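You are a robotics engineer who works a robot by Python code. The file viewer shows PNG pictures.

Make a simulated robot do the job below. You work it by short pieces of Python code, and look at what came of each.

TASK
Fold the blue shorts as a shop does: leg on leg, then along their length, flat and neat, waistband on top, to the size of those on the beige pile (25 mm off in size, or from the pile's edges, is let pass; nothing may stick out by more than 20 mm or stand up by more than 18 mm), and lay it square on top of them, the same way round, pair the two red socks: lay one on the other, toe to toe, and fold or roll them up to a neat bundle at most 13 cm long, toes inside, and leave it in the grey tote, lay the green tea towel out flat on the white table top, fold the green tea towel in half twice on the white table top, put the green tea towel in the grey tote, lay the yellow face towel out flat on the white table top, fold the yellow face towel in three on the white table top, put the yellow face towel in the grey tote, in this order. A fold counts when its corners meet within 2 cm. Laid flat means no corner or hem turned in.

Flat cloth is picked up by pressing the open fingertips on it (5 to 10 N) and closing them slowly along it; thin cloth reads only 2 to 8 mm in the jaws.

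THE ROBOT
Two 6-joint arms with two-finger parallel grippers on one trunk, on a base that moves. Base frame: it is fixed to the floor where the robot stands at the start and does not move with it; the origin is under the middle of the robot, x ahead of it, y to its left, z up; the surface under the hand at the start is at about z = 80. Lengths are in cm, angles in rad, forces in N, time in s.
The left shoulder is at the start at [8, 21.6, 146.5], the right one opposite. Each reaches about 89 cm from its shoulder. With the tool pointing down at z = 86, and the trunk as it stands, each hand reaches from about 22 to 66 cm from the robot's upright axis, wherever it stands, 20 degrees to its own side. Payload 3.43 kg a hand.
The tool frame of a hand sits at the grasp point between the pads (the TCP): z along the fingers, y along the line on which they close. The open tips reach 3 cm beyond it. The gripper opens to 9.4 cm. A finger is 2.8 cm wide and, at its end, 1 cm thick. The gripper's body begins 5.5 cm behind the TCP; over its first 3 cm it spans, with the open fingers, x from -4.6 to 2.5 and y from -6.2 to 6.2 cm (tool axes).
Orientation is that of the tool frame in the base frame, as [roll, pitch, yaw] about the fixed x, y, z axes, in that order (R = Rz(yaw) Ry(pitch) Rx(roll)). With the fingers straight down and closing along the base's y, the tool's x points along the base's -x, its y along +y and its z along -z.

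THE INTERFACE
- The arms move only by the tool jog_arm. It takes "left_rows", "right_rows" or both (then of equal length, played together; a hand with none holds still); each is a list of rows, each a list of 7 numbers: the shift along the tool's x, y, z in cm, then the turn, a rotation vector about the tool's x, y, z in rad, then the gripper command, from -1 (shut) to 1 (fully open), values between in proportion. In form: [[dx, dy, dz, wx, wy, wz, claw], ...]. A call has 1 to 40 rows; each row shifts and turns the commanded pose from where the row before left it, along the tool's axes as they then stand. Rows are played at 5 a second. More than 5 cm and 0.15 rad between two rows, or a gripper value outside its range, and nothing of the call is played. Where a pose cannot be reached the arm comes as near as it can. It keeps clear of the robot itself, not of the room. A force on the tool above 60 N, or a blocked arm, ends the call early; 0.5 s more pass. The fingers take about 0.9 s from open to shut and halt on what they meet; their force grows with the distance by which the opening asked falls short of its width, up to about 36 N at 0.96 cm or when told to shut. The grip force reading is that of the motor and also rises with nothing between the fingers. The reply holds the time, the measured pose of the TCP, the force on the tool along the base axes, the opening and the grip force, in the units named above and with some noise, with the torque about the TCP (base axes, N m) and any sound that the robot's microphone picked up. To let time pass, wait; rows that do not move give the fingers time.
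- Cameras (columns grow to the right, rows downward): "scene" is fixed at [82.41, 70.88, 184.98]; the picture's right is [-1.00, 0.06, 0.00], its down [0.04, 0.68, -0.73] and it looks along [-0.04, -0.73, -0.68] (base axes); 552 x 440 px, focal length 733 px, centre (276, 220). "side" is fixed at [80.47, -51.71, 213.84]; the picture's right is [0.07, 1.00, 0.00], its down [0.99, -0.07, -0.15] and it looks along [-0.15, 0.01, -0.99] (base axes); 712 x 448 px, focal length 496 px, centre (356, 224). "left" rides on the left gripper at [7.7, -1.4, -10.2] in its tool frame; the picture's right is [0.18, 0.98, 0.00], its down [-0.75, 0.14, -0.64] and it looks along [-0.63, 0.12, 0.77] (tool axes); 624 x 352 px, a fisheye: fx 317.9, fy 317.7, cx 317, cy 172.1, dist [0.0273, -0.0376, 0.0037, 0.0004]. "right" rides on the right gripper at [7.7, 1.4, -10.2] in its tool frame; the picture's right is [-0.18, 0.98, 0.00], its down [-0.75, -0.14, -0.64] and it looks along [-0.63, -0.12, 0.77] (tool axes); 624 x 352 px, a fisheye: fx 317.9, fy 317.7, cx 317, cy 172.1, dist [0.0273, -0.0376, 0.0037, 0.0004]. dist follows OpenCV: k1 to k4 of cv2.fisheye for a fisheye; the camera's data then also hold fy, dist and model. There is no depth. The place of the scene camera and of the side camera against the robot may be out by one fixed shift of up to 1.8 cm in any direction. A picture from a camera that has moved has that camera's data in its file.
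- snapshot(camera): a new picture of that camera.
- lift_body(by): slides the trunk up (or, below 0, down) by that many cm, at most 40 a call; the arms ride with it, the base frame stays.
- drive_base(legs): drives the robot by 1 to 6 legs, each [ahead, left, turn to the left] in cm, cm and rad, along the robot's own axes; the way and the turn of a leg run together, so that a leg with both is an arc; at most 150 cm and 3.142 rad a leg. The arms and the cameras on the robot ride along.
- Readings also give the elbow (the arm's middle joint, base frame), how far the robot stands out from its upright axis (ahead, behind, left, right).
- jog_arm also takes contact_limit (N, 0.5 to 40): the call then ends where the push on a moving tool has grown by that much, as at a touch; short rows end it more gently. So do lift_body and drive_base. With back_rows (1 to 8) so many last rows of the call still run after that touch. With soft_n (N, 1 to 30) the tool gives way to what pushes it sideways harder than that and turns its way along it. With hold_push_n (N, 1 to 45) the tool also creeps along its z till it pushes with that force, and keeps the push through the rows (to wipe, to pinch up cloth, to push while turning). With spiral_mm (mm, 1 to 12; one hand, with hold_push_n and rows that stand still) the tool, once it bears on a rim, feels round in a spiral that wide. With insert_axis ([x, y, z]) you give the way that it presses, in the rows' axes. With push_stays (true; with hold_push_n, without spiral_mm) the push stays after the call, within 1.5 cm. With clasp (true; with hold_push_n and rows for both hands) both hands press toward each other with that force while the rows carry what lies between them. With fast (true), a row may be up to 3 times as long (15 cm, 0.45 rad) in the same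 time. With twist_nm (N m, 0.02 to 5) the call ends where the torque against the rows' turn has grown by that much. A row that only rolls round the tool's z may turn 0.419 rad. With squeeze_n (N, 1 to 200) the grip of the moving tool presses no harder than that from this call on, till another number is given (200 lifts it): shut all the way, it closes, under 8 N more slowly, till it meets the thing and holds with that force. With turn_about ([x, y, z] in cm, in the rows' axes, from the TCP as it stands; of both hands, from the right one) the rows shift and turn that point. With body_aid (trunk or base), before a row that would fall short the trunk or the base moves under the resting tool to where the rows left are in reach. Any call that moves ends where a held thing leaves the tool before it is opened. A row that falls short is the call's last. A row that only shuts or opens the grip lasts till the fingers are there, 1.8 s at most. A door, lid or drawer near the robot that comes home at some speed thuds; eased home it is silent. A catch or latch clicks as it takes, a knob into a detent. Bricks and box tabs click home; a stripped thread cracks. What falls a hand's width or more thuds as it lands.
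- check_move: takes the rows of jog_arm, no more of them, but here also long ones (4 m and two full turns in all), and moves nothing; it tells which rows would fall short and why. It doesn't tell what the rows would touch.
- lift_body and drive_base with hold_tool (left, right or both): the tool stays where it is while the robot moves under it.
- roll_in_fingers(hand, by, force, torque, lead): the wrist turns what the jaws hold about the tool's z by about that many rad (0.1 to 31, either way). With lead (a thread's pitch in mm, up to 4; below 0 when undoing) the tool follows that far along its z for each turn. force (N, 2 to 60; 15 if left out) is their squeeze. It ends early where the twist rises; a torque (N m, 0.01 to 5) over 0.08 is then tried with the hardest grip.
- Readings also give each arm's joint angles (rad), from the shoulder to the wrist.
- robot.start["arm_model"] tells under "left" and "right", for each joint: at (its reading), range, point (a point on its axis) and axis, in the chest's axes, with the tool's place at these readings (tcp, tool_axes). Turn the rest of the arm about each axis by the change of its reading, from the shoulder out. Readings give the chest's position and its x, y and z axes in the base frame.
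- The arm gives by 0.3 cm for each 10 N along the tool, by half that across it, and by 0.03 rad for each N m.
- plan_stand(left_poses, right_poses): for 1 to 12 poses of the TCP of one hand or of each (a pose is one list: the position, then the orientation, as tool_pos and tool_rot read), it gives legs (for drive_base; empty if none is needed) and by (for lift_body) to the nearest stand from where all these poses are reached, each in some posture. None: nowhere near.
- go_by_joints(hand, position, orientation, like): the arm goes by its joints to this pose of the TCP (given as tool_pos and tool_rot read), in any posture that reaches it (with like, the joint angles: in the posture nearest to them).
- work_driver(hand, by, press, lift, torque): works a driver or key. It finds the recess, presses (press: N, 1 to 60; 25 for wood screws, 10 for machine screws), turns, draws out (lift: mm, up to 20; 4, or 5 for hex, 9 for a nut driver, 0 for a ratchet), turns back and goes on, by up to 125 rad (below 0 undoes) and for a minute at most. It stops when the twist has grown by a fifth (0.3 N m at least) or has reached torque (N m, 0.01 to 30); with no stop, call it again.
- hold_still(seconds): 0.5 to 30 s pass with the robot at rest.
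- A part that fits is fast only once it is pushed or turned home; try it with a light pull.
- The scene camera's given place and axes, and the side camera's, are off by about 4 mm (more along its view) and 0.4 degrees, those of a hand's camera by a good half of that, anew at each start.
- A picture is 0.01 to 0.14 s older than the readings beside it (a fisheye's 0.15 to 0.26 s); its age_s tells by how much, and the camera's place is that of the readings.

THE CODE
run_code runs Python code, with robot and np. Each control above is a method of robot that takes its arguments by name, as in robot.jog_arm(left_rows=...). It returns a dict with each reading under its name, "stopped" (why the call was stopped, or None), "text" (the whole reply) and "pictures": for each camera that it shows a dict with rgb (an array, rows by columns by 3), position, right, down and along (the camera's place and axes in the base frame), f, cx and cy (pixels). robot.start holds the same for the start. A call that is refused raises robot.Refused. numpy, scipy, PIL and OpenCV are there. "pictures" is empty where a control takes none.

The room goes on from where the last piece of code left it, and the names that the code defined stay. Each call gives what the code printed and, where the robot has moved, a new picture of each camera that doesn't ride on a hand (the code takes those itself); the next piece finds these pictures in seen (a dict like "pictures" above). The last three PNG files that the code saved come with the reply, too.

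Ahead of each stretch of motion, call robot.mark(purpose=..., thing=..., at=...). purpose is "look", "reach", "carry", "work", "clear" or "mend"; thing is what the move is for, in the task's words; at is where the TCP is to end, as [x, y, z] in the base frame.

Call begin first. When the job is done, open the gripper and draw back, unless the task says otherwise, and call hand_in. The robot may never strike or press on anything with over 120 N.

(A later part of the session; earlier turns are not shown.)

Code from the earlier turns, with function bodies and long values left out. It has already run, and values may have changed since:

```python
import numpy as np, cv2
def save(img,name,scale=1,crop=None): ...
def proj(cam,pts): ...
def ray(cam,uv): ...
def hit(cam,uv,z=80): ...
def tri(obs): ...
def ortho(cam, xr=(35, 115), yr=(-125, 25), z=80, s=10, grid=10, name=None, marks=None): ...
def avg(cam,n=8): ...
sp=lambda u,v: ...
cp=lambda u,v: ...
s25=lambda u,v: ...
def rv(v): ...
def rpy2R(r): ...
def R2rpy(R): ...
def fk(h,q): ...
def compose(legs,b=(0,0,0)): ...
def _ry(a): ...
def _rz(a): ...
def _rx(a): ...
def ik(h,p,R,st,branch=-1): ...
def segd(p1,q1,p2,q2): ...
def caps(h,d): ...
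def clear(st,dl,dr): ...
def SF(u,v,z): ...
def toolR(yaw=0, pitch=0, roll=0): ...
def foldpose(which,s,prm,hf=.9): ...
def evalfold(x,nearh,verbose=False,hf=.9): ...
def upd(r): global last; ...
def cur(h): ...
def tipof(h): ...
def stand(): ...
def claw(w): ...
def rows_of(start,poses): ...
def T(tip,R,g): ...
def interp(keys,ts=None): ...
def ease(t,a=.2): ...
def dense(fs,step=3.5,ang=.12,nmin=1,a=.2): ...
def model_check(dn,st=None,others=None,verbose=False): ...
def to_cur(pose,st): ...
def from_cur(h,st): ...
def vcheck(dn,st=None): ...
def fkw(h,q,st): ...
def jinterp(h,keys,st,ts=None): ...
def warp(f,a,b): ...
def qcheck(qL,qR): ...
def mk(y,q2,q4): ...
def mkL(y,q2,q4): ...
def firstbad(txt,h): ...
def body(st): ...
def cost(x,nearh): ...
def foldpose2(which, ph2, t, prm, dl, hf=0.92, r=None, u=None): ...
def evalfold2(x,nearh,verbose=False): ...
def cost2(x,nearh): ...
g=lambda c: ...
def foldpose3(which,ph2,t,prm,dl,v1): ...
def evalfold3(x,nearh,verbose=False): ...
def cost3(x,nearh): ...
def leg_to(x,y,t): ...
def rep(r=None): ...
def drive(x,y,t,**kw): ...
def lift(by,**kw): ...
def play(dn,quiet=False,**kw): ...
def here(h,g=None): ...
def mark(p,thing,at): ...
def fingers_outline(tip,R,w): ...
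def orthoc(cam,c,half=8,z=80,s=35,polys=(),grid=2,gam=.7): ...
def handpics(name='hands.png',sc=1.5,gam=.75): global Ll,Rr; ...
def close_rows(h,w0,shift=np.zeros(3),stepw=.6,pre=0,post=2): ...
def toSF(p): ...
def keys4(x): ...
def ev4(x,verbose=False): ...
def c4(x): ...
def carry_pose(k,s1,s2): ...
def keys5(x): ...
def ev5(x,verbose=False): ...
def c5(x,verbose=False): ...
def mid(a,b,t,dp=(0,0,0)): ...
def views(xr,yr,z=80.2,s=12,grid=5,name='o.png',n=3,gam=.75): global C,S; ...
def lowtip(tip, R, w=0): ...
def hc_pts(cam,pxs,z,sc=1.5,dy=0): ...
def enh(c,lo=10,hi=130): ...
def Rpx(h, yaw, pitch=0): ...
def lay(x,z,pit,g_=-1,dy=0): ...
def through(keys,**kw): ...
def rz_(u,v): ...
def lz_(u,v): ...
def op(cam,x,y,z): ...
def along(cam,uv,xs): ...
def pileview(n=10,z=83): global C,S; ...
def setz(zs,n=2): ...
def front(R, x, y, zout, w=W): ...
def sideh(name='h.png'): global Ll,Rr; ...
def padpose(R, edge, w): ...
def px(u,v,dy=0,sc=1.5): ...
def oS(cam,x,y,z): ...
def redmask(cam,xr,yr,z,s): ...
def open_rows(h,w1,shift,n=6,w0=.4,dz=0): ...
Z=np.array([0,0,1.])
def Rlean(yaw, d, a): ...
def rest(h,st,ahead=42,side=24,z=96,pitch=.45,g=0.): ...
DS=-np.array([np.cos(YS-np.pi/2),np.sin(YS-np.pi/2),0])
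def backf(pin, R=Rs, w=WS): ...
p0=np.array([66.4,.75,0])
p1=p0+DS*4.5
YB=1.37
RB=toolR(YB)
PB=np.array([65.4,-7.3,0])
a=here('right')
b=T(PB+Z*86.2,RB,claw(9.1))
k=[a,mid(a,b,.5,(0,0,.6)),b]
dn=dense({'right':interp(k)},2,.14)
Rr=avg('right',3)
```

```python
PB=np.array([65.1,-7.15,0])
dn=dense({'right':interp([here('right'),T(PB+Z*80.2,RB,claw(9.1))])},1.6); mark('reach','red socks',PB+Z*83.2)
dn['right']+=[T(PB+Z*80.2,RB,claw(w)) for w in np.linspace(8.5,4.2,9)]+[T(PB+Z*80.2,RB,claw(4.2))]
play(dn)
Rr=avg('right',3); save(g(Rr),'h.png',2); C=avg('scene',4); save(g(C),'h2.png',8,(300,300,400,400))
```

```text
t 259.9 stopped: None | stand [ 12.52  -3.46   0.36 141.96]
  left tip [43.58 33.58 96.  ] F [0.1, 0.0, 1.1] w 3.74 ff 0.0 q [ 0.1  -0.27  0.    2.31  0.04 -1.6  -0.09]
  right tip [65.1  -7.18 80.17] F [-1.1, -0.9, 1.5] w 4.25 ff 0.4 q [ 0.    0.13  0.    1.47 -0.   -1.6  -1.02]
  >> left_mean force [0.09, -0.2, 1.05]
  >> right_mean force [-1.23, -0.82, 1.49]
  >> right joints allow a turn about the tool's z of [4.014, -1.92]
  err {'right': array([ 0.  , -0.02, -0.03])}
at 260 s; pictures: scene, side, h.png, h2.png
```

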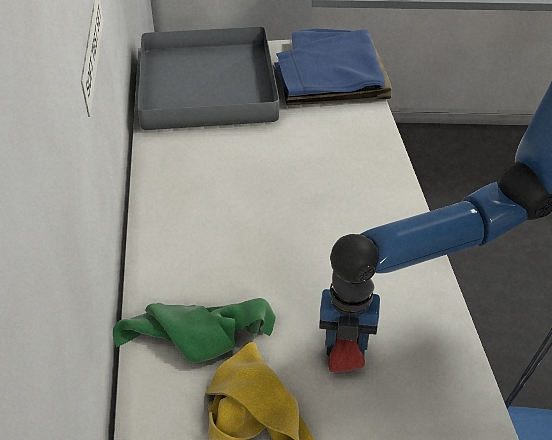

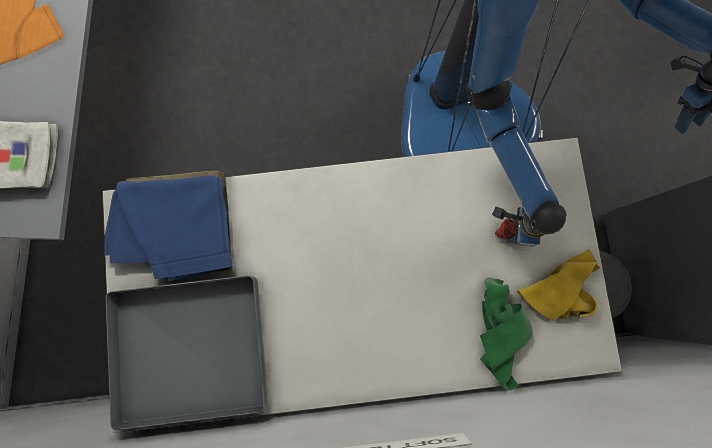

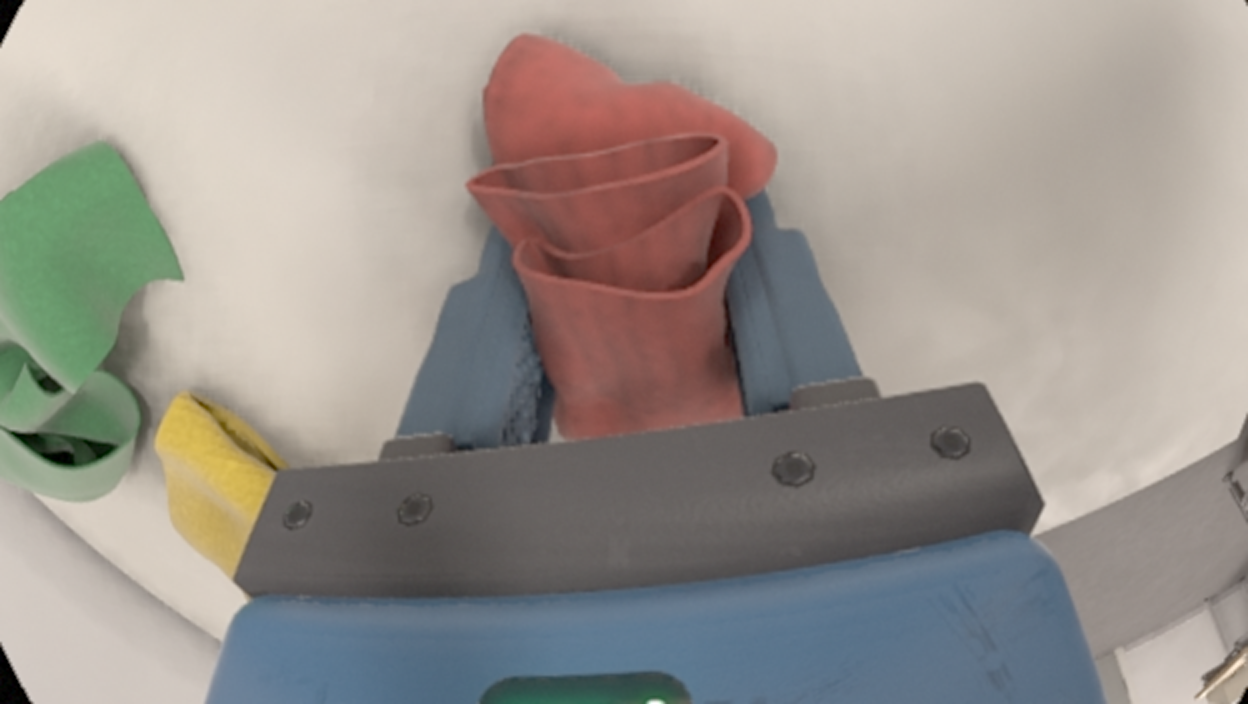

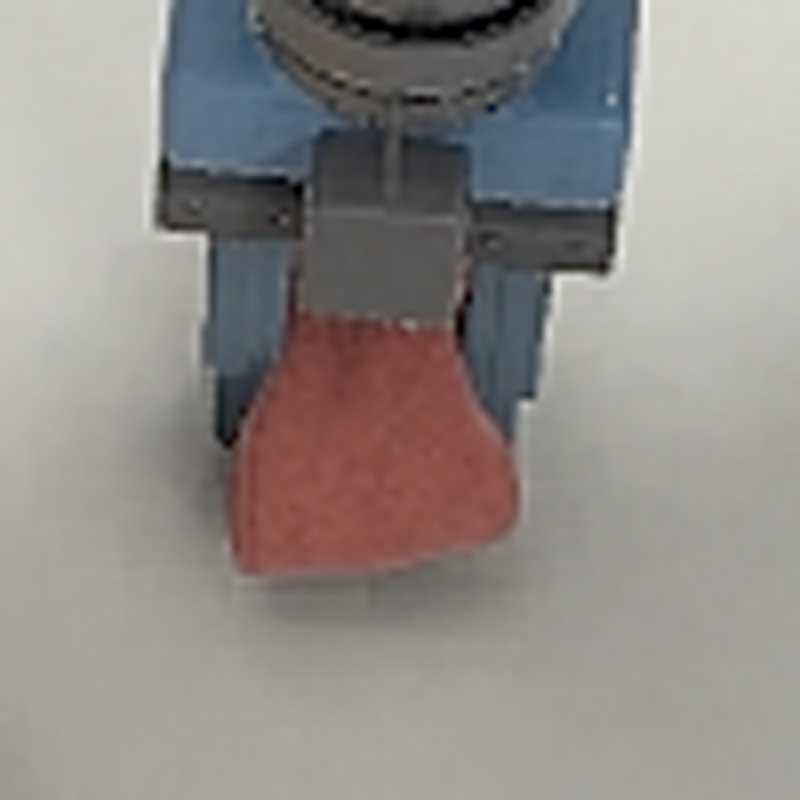

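```python
wq=3.3
dn={'right':[T(PB+Z*80.2,RB,claw(wq))]+[T(PB+Z*z,RB,claw(wq)) for z in (80.3,80.8,81.7,83,84.5,85.5)]}
mark('carry','red socks',[82,-106,83.5]); play(dn)
Rr=avg('right',3); save(g(Rr),'h.png',2); C=avg('scene',4); save(g(C),'h2.png',8,(300,290,400,390))
```

```text
t 261.8 stopped: None | stand [ 12.52  -3.46   0.36 141.96]
  left tip [43.58 33.58 96.  ] F [0.1, -0.3, 1.0] w 3.74 ff 0.1 q [ 0.1  -0.27  0.    2.31  0.04 -1.6  -0.09]
  right tip [65.12 -7.15 85.5 ] F [-0.6, 0.5, -0.5] w 3.28 ff 0.9 q [ 0.01  0.12  0.    1.64  0.   -1.76 -1.02]
  >> right joints allow a turn about the tool's z of [4.014, -1.92]
  err {'right': array([ 0.02, -0.02,  0.  ])}
at 262 s; pictures: scene, side, h.png, h2.png
```

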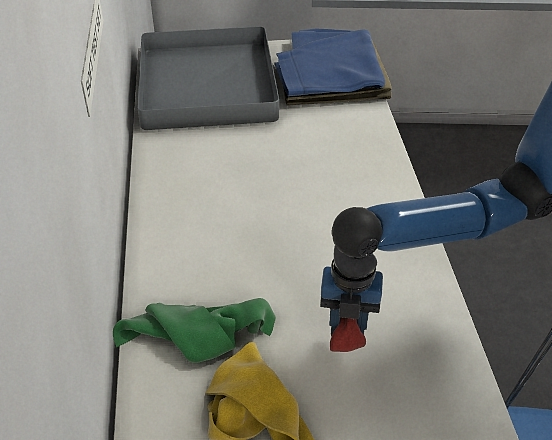

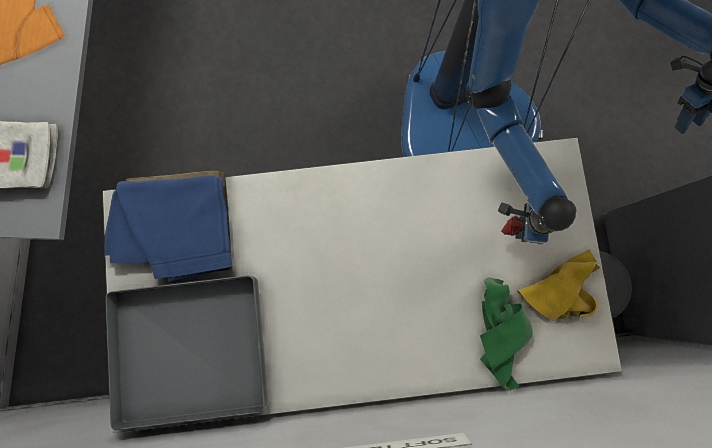

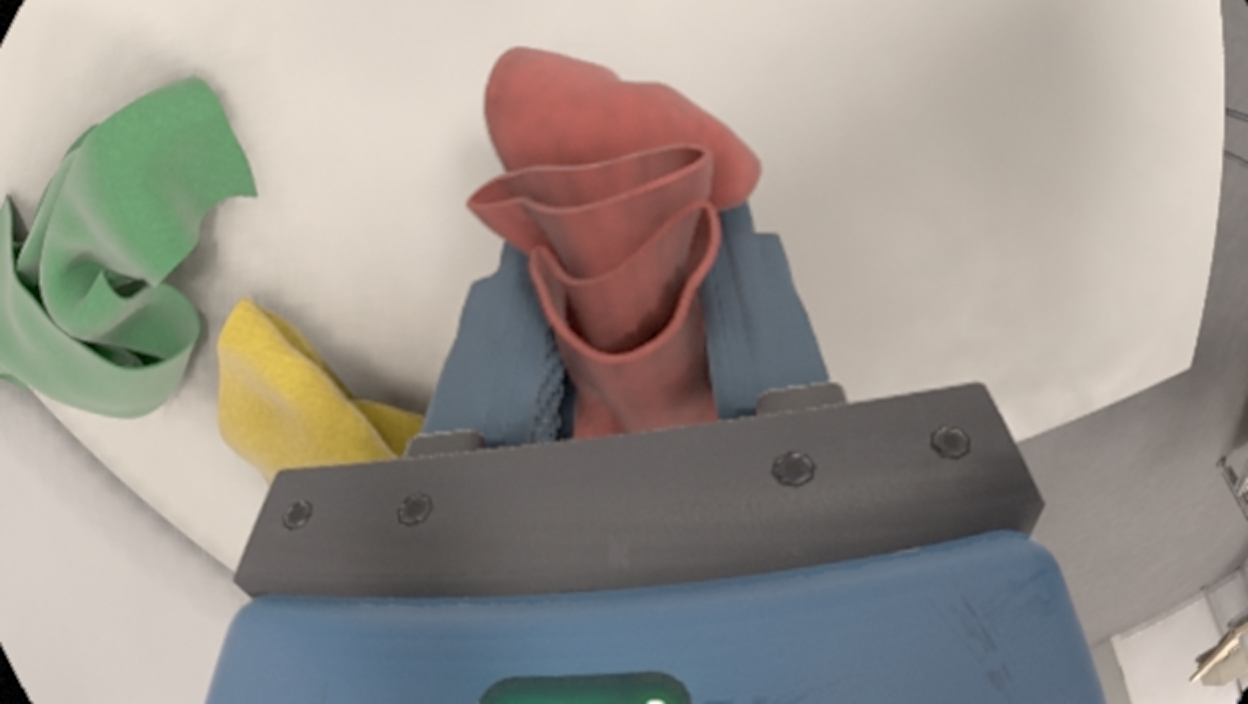

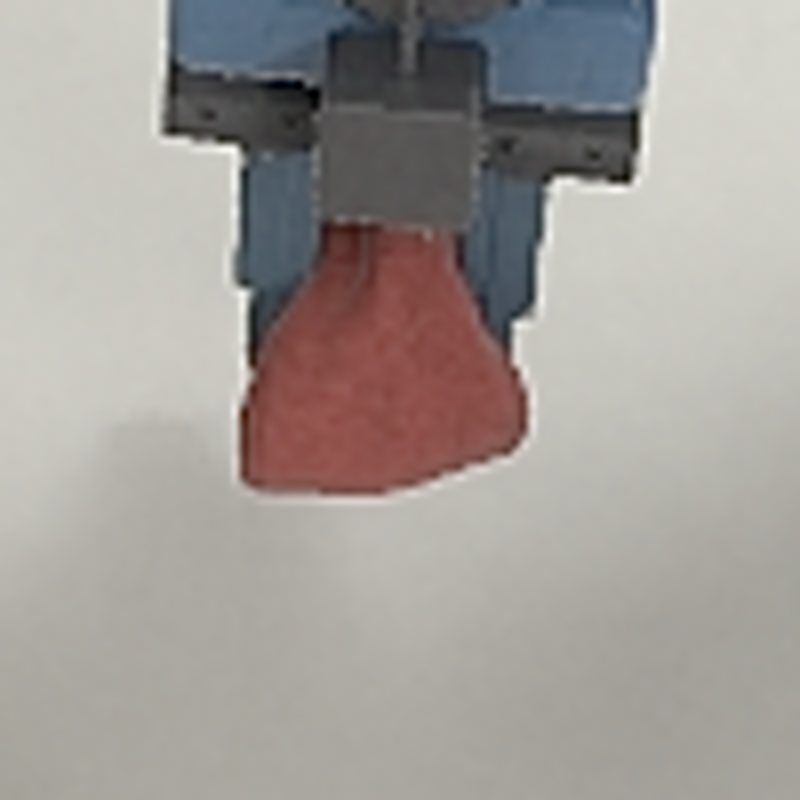

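```python
ST3=np.array([24,-68,.04,stand()[3]]); RB2=toolR(np.pi/2+.047); PD=np.array([82.0,-106.0,0])
a=here('right'); b=to_cur(T(PD+Z*90.5,RB2,claw(wq)),ST3)
dn=dense({'right':interp([a,mid(a,b,.3,(0,0,2.6)),b])},2.2,.1); print(len(dn['right']),model_check(dn),ik('right',*T(PD+Z*80.5,RB2,0)[:2],ST3)[:2])
play(dn,quiet=True); drive(*ST3[:3])
Rr=avg('right',3); save(g(Rr),'h.png',2); views((68,112),(-120,-72),80.4,16,5)
```

```text
13 ((np.float64(0.14), 'right', 4, array([ 0.14,  0.22,  0.  ,  1.64,  0.01, -1.86, -1.34]), np.float64(-16.5)), (np.float64(7.1), 'Lfa-col', 12)) (array([ 0.36877227,  0.51502461,  0.        ,  0.9102677 , -0.        , -1.42529231, -1.9465686 ]), np.float64(0.398761440688267))
t 285.0 stopped: None | stand [ 23.97 -67.6    0.04 141.96]
  left tip [ 64.89 -41.84  96.01] F [0.2, 1.8, -2.6] w 3.74 ff 0.0 q [ 0.1  -0.27  0.    2.31  0.04 -1.6  -0.09]
  right tip [  81.98 -105.44   90.59] F [-1.2, -0.2, 1.2] w 3.26 ff 0.6 q [ 0.37  0.48  0.    1.29 -0.   -1.77 -1.94]
at 285 s; pictures: scene, side, h.png, o.png
```

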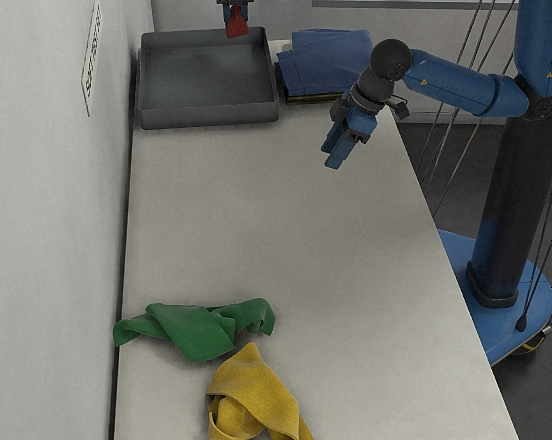

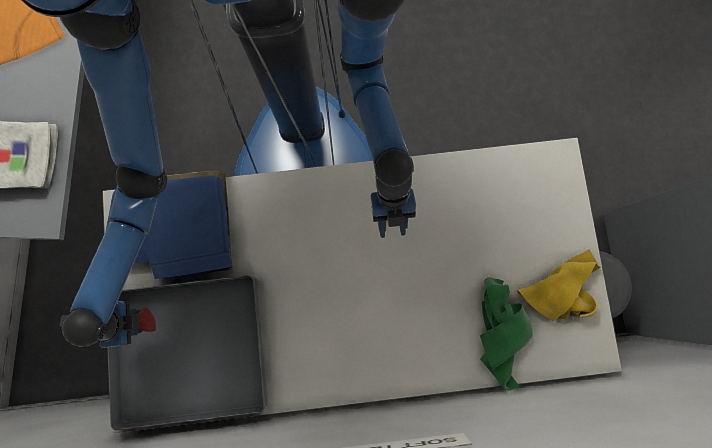

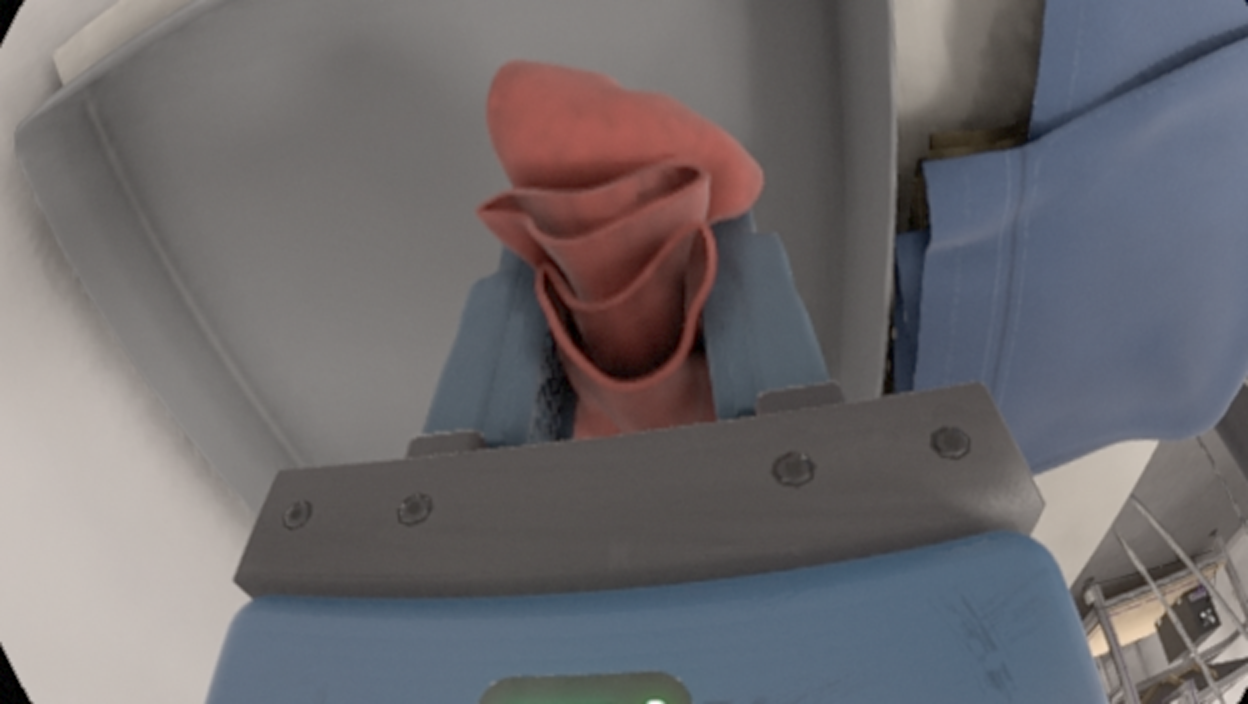

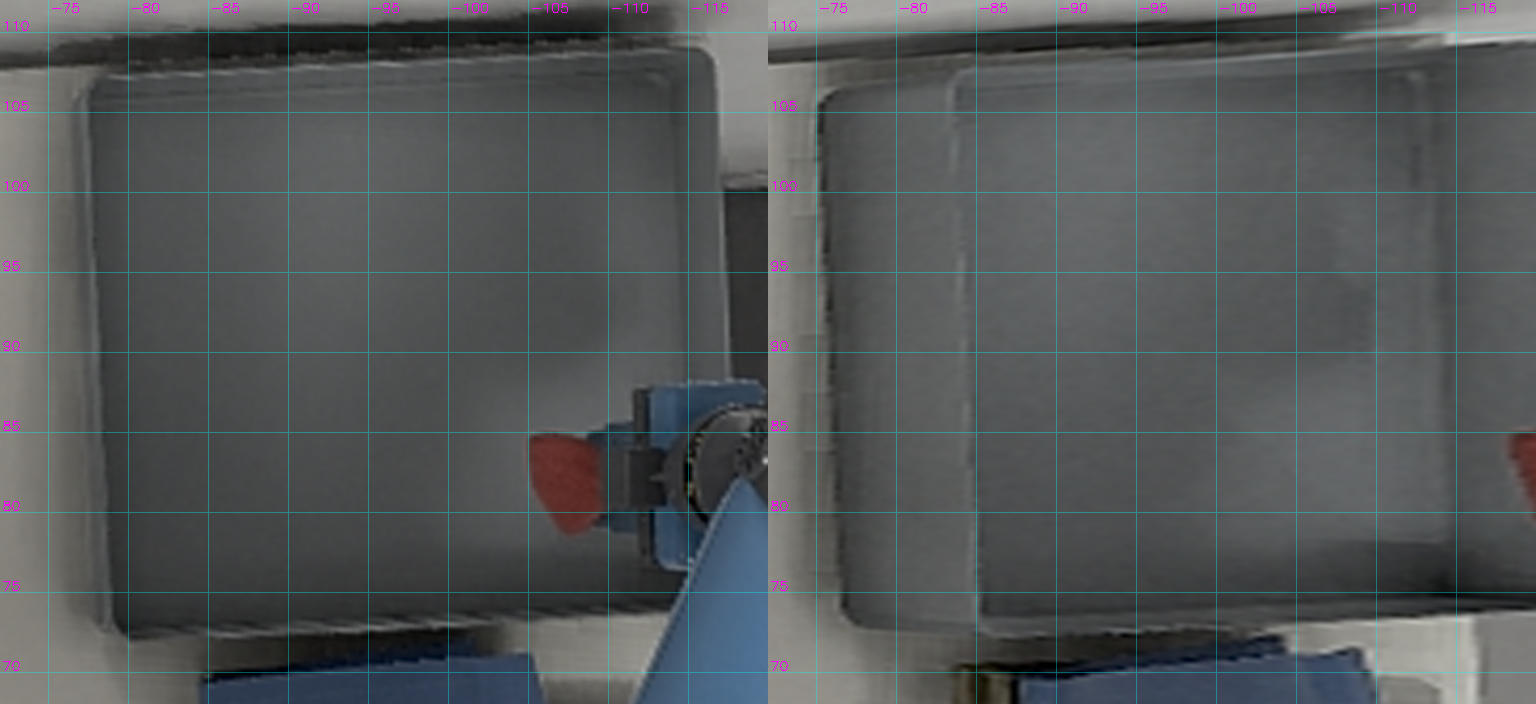

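```python
PD=np.array([82.3,-106.3,0])
dn=dense({'right':interp([here('right'),T(PD+Z*86,RB2,claw(wq)),T(PD+Z*81.9,RB2,claw(wq))])},2); play(dn,quiet=True)
r=play({'right':[T(PD+Z*z,RB2,claw(wq)) for z in (81.4,81.0,80.8)]},contact_limit=6)
Rr=avg('right',2); save(g(Rr),'h0.png',1.2)
mark('clear','red socks',PD+Z*92)
t=tipof('right')
k=[T(t,RB2,claw(5)),T(t,RB2,claw(6.8)),T(t+Z*.1,RB2,claw(7.8)),T(t+Z*.3,RB2,claw(7.8))]+[T(t+Z*z,RB2,claw(7.8)) for z in (1.2,3,5.2,7.2,8.3)]
play({'right':k})
Rr=avg('right',3); save(g(Rr),'h.png',2); views((70,96),(-119,-93),81.5,26,2)
```

```text
t 288.5 stopped: None | stand [ 23.95 -67.47   0.04 141.96]
  left tip [ 64.87 -41.74  96.  ] F [0.4, 1.1, -2.1] w 3.74 ff 0.1 q [ 0.1  -0.27  0.    2.31  0.04 -1.6  -0.09]
  right tip [  82.21 -106.34   80.87] F [-0.5, -1.0, 1.4] w 3.28 ff 0.5 q [ 0.38  0.53  0.    0.9  -0.   -1.43 -1.96]
  >> right joints allow a turn about the tool's z of [4.887, -1.047]
  err {'right': array([-0.09, -0.03,  0.07])}
t 291.0 stopped: None | stand [ 23.95 -67.47   0.04 141.96]
  left tip [ 64.87 -41.74  96.  ] F [0.5, 1.1, -2.2] w 3.74 ff 0.1 q [ 0.1  -0.27  0.    2.31  0.04 -1.6  -0.09]
  right tip [  82.23 -106.37   89.14] F [1.1, -0.8, 0.2] w 7.79 ff 0.1 q [ 0.39  0.5   0.    1.22 -0.   -1.71 -1.96]
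  >> right joints allow a turn about the tool's z of [4.887, -1.047]
  err {'right': array([ 0.02, -0.02, -0.03])}
at 291 s; pictures: scene, side, h0.png, h.png, o.png
```

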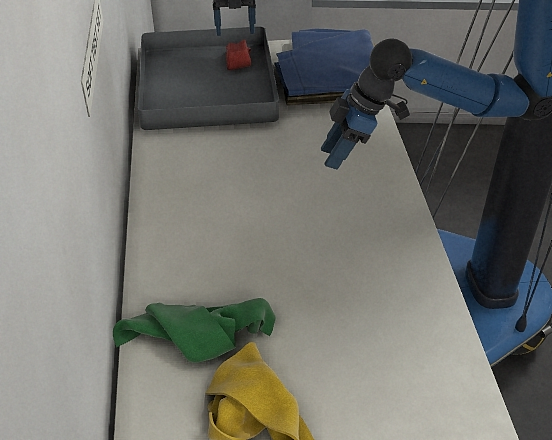

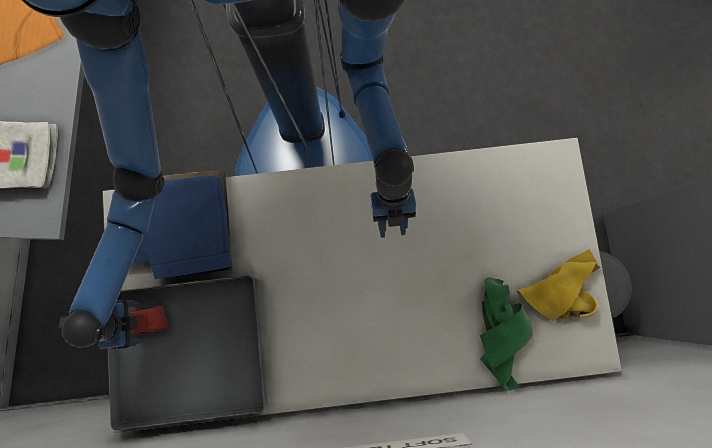

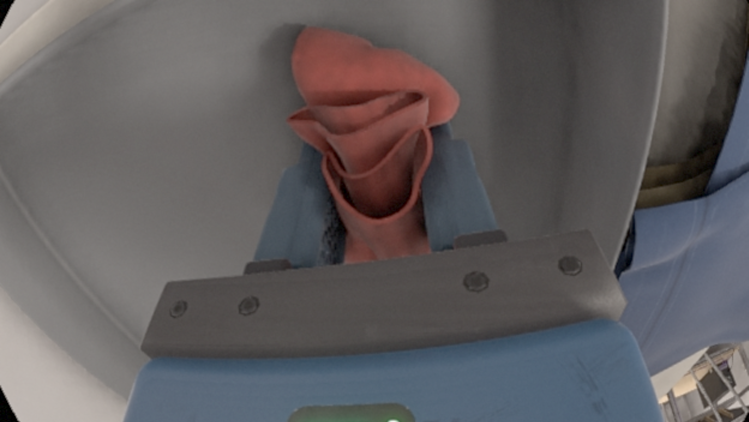

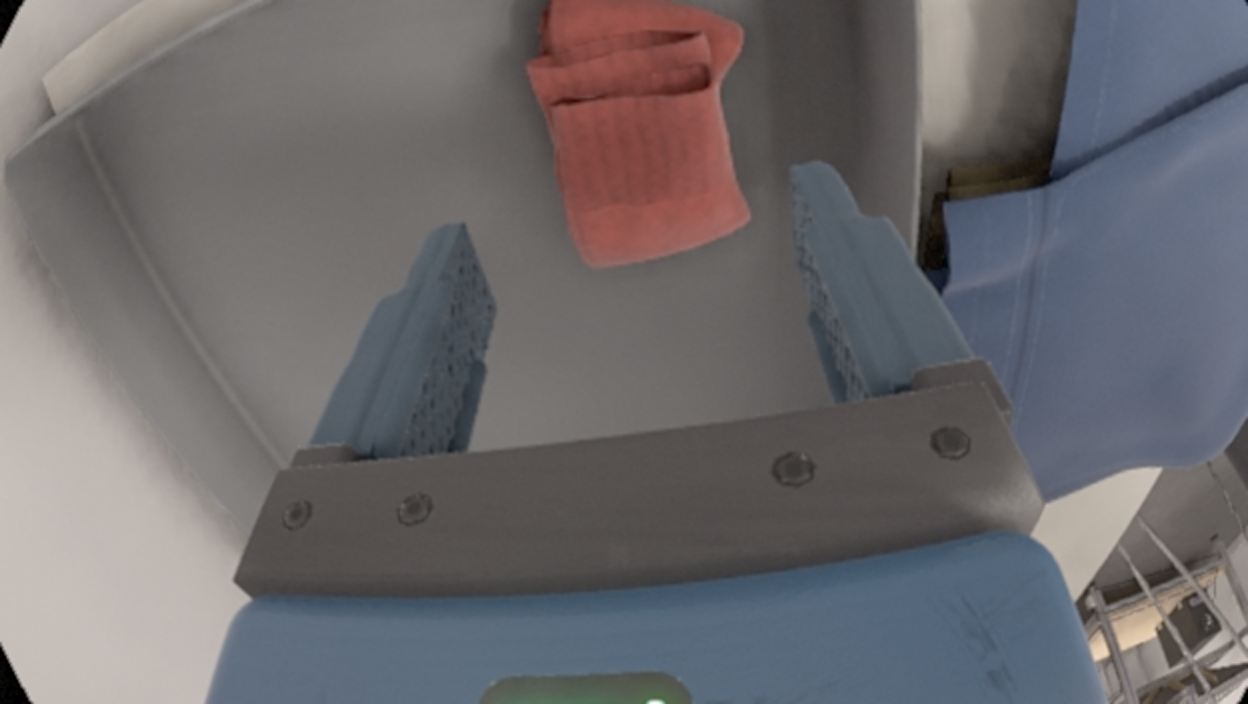

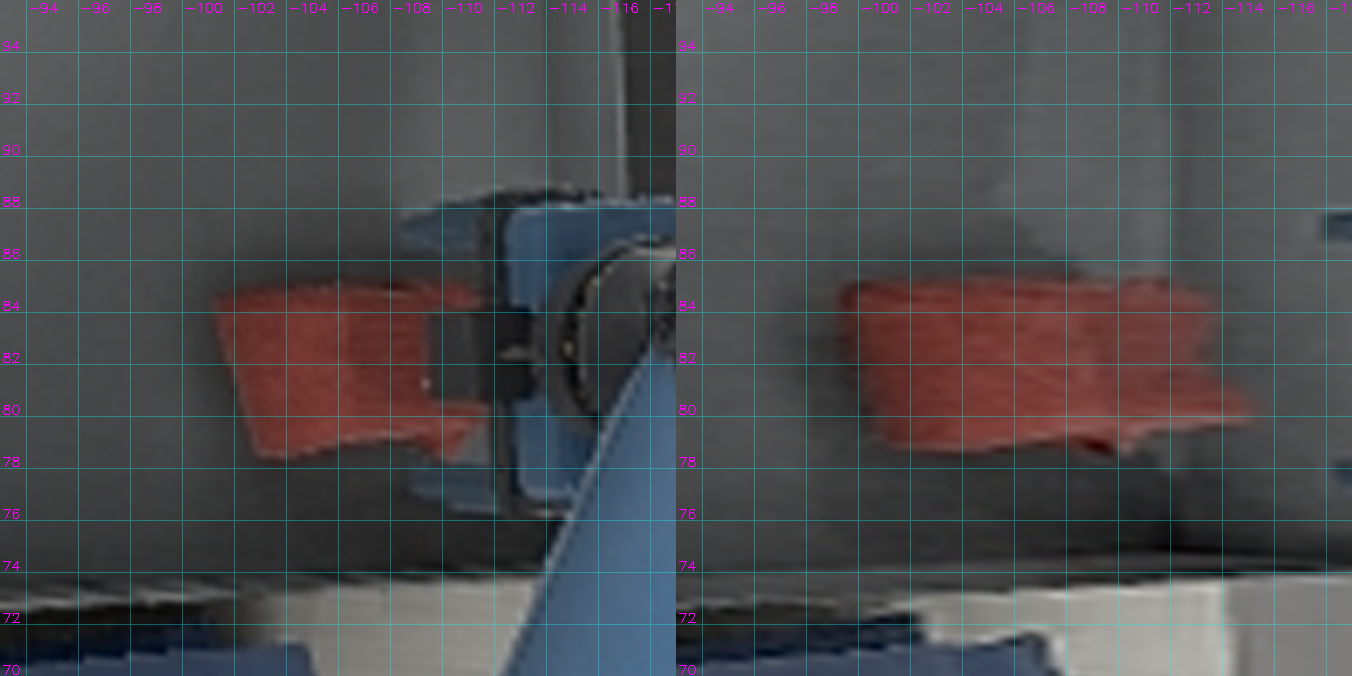

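```python
for n,obs in dict(Bnear=[(Rr,px(716,88,0,2)),(C,oS(C,80.3,-115.2,81.5))],Anear=[(Rr,px(705,35,0,2)),(C,oS(C,80.3,-115.2,81.5))],Bfar=[(Rr,px(553,104,0,2)),(C,oS(C,84.3,-113.5,81.5))],Afar=[(Rr,px(528,68,0,2)),(C,oS(C,85,-112,81.5))]).items():
    p,e=tri(obs); print(n,p.round(2),np.round(e,2))
C=avg('scene',12); save(enh(C,10,170),'h2.png',12,(205,25,275,85))
```

```text
Bnear [  80.   -108.7    85.14] [0.36 0.36]
Anear [  80.04 -110.08   84.37] [0.3 0.3]
Bfar [  84.29 -108.59   84.27] [0.06 0.06]
Afar [  85.03 -109.49   82.93] [0.09 0.09]
at 291 s; pictures: h2.png
```

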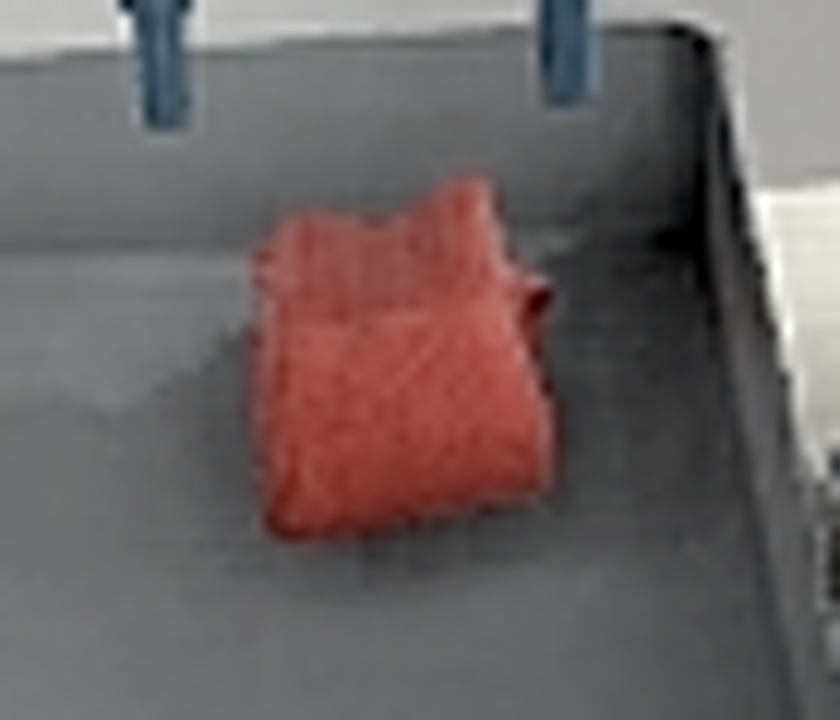

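```python
PP=np.array([82.0,-106.7,0]); mark('work','red socks',PP+Z*85.3)
dn=dense({'right':interp([here('right'),T(PP+Z*86.5,RB2,claw(2.4)),T(PP+Z*83.0,RB2,claw(2.2))])},1.3); play(dn,quiet=True)
r=play({'right':[here('right')]*6},hold_push_n=6)
t=tipof('right'); mark('clear','red socks',PP+Z*93)
play({'right':[T(t+Z*z,RB2,claw(2.2)) for z in (.8,2.4,4.6,6.8,8.2)]})
Rr=avg('right',3); save(g(Rr),'h.png',2); C=avg('scene',12); S=avg('side',6); save(enh(C,10,170),'h2.png',12,(205,25,275,85))
views((72,112),(-26,18),81,20,2,n=8)
```

```text
t 294.1 stopped: None | stand [ 23.92 -67.46   0.04 141.96]
  left tip [ 64.85 -41.73  96.  ] F [0.7, 1.2, -2.2] w 3.74 ff 0.1 q [ 0.1  -0.27  0.    2.31  0.04 -1.6  -0.09]
  right tip [  82.   -106.76   82.4 ] F [-0.1, -1.2, 1.9] w 2.2 ff 0.0 q [ 0.39  0.52  0.    0.97 -0.   -1.49 -1.96]
  >> left_mean force [0.6, 1.07, -2.23]
  >> right_mean force [0.33, -0.7, 1.48]
  >> right joints allow a turn about the tool's z of [4.887, -1.047]
  err {'right': array([ 0.  , -0.03, -0.57])}
t 295.5 stopped: None | stand [ 23.94 -67.47   0.04 141.96]
  left tip [ 64.86 -41.74  96.  ] F [0.7, 1.0, -1.9] w 3.74 ff 0.0 q [ 0.1  -0.27  0.    2.31  0.04 -1.6  -0.09]
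  right tip [  81.95 -106.8    90.51] F [0.4, 0.1, 0.0] w 2.2 ff 0.0 q [ 0.4   0.49  0.    1.26  0.01 -1.75 -1.98]
  >> right joints allow a turn about the tool's z of [4.887, -1.047]
  err {'right': array([-0.07, -0.06, -0.09])}
at 296 s; pictures: scene, side, h.png, h2.png, o.png
```

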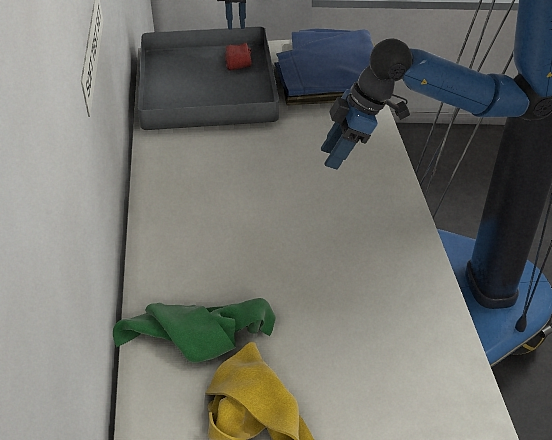

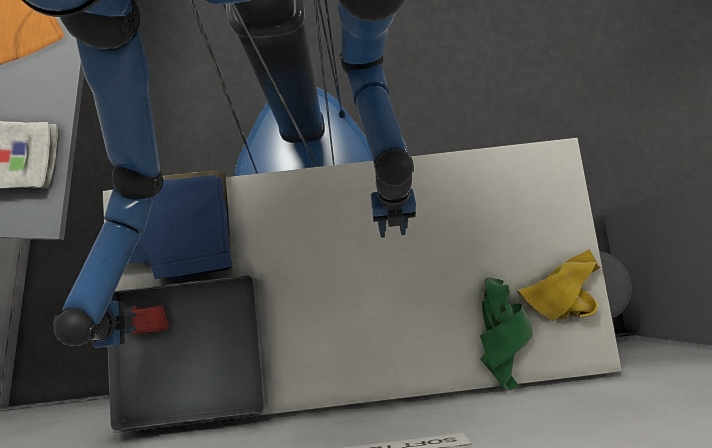

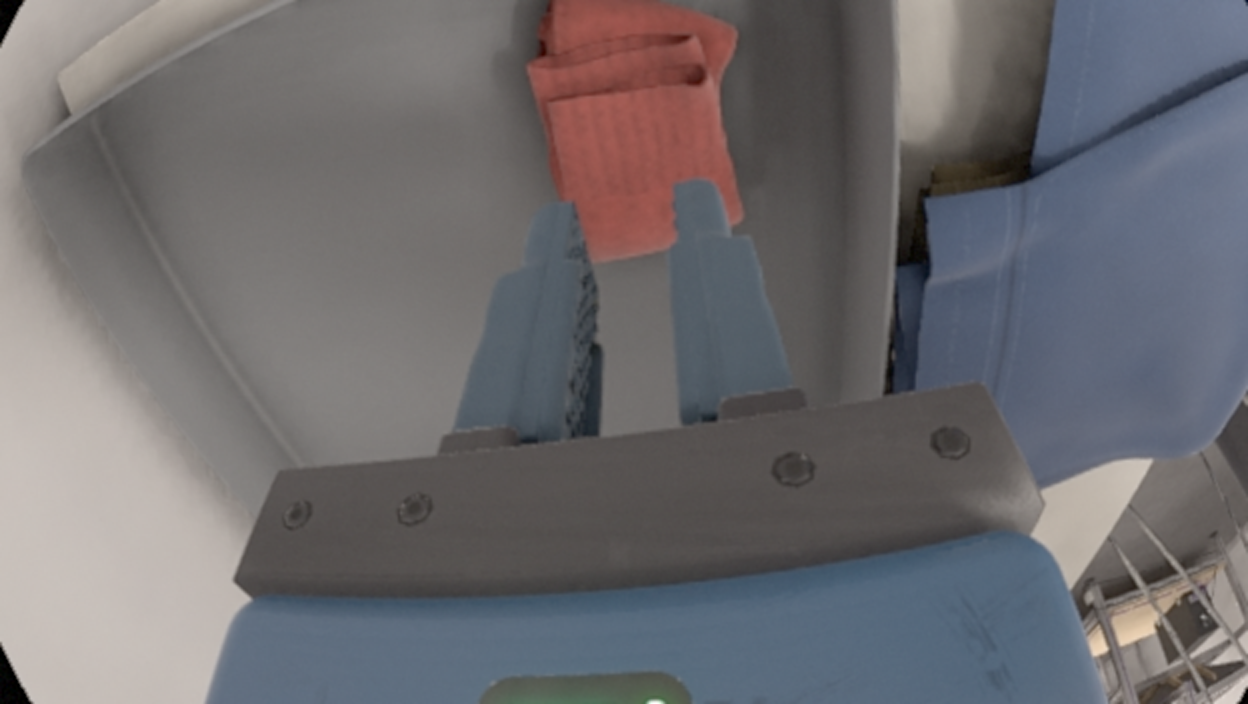

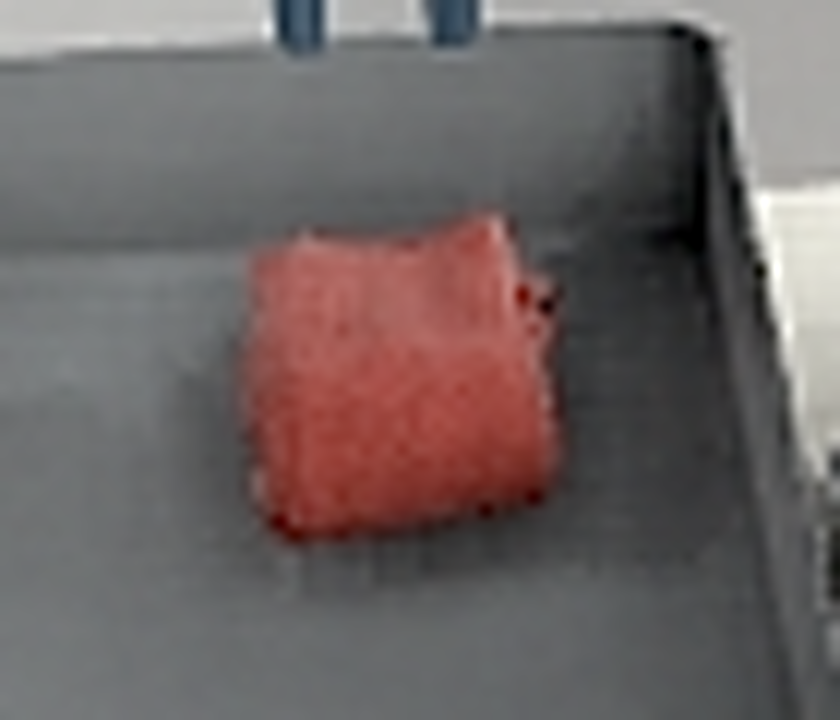

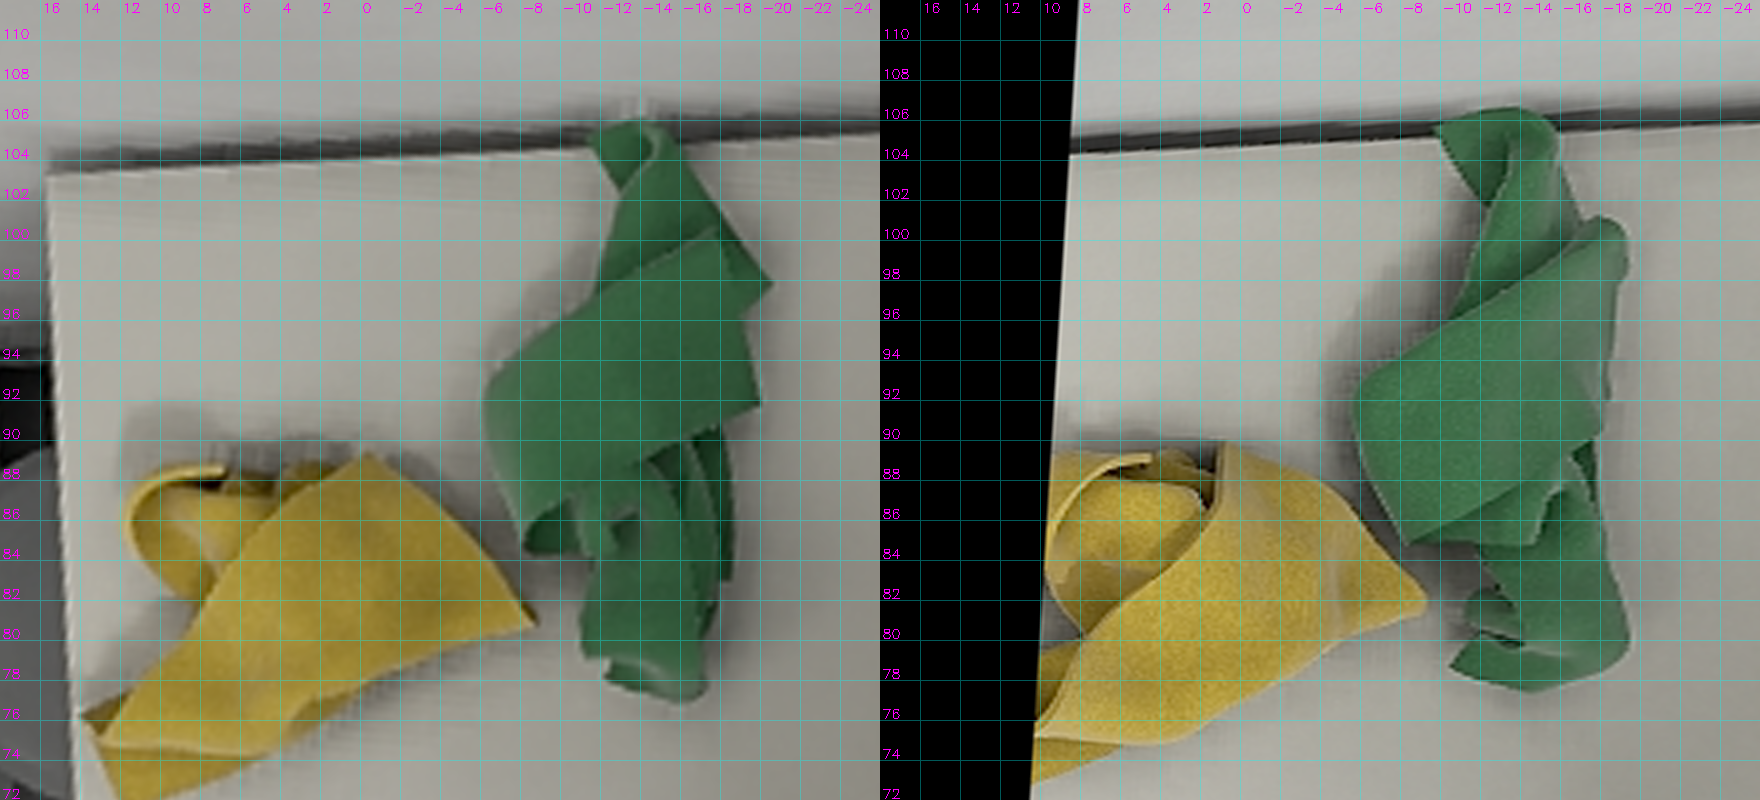

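```python
S=avg('side',16); C=avg('scene',16)
def genh(c,lo=20,hi=150):
    a=np.asarray(c['rgb'],float); return np.clip((a-lo)/(hi-lo),0,1)**.8*255
save(genh(C),'c.png',8,(105,285,290,375))
im=genh(S)[268:398,468:545]; im=cv2.rotate(im.astype(np.uint8),cv2.ROTATE_90_CLOCKWISE); save(im,'s.png',11)
```

```text
at 296 s; pictures: c.png, s.png
```

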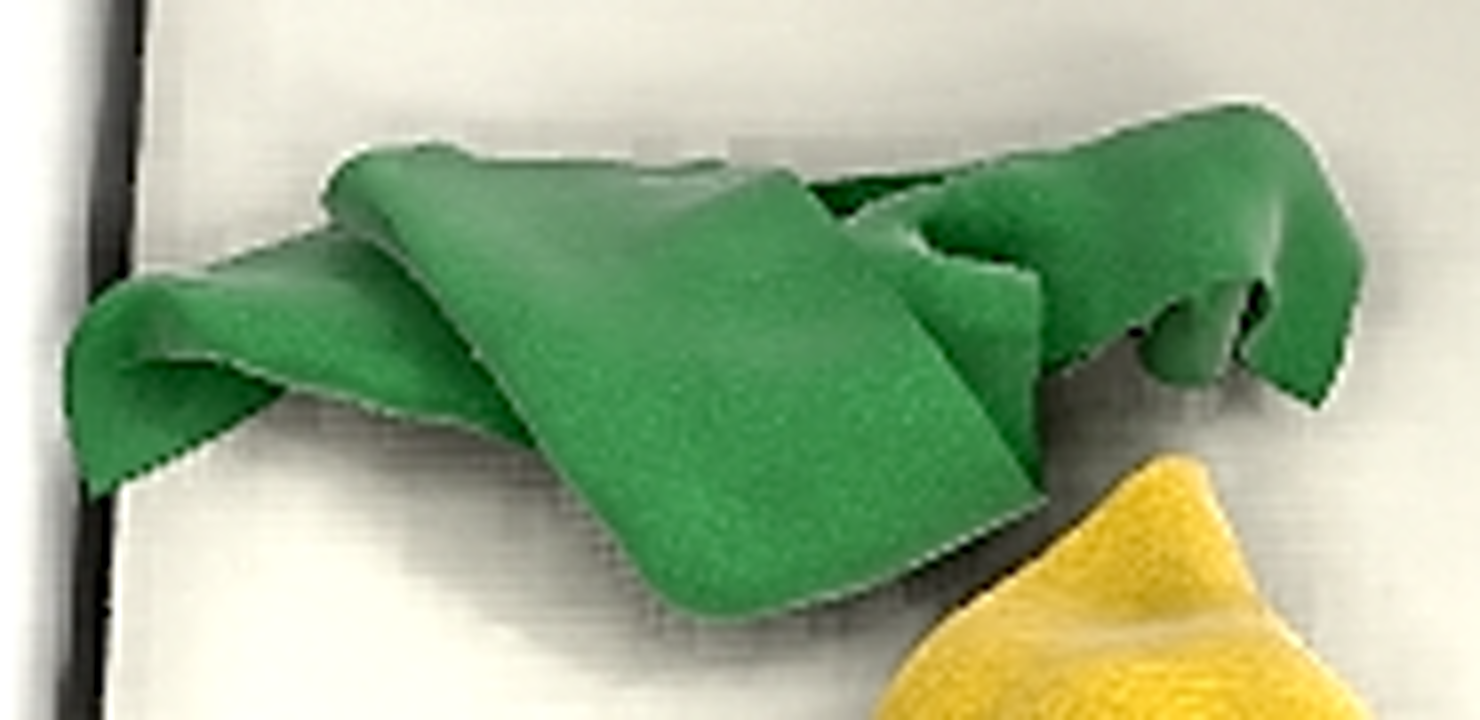

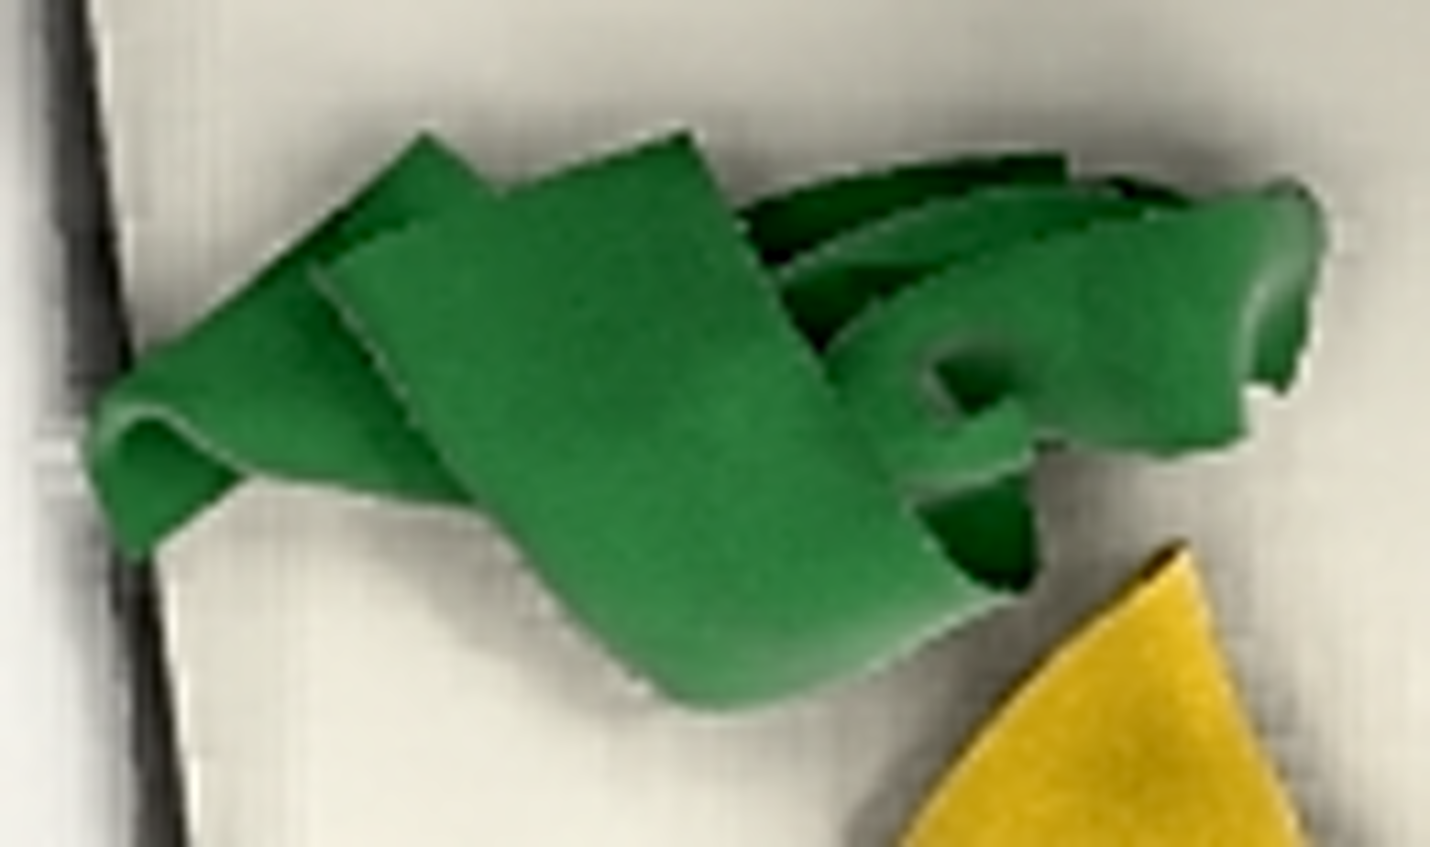

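```python
Ll=avg('left',8); save(g(Ll),'h.png',2.4)
```

```text
at 296 s; pictures: h.png
```

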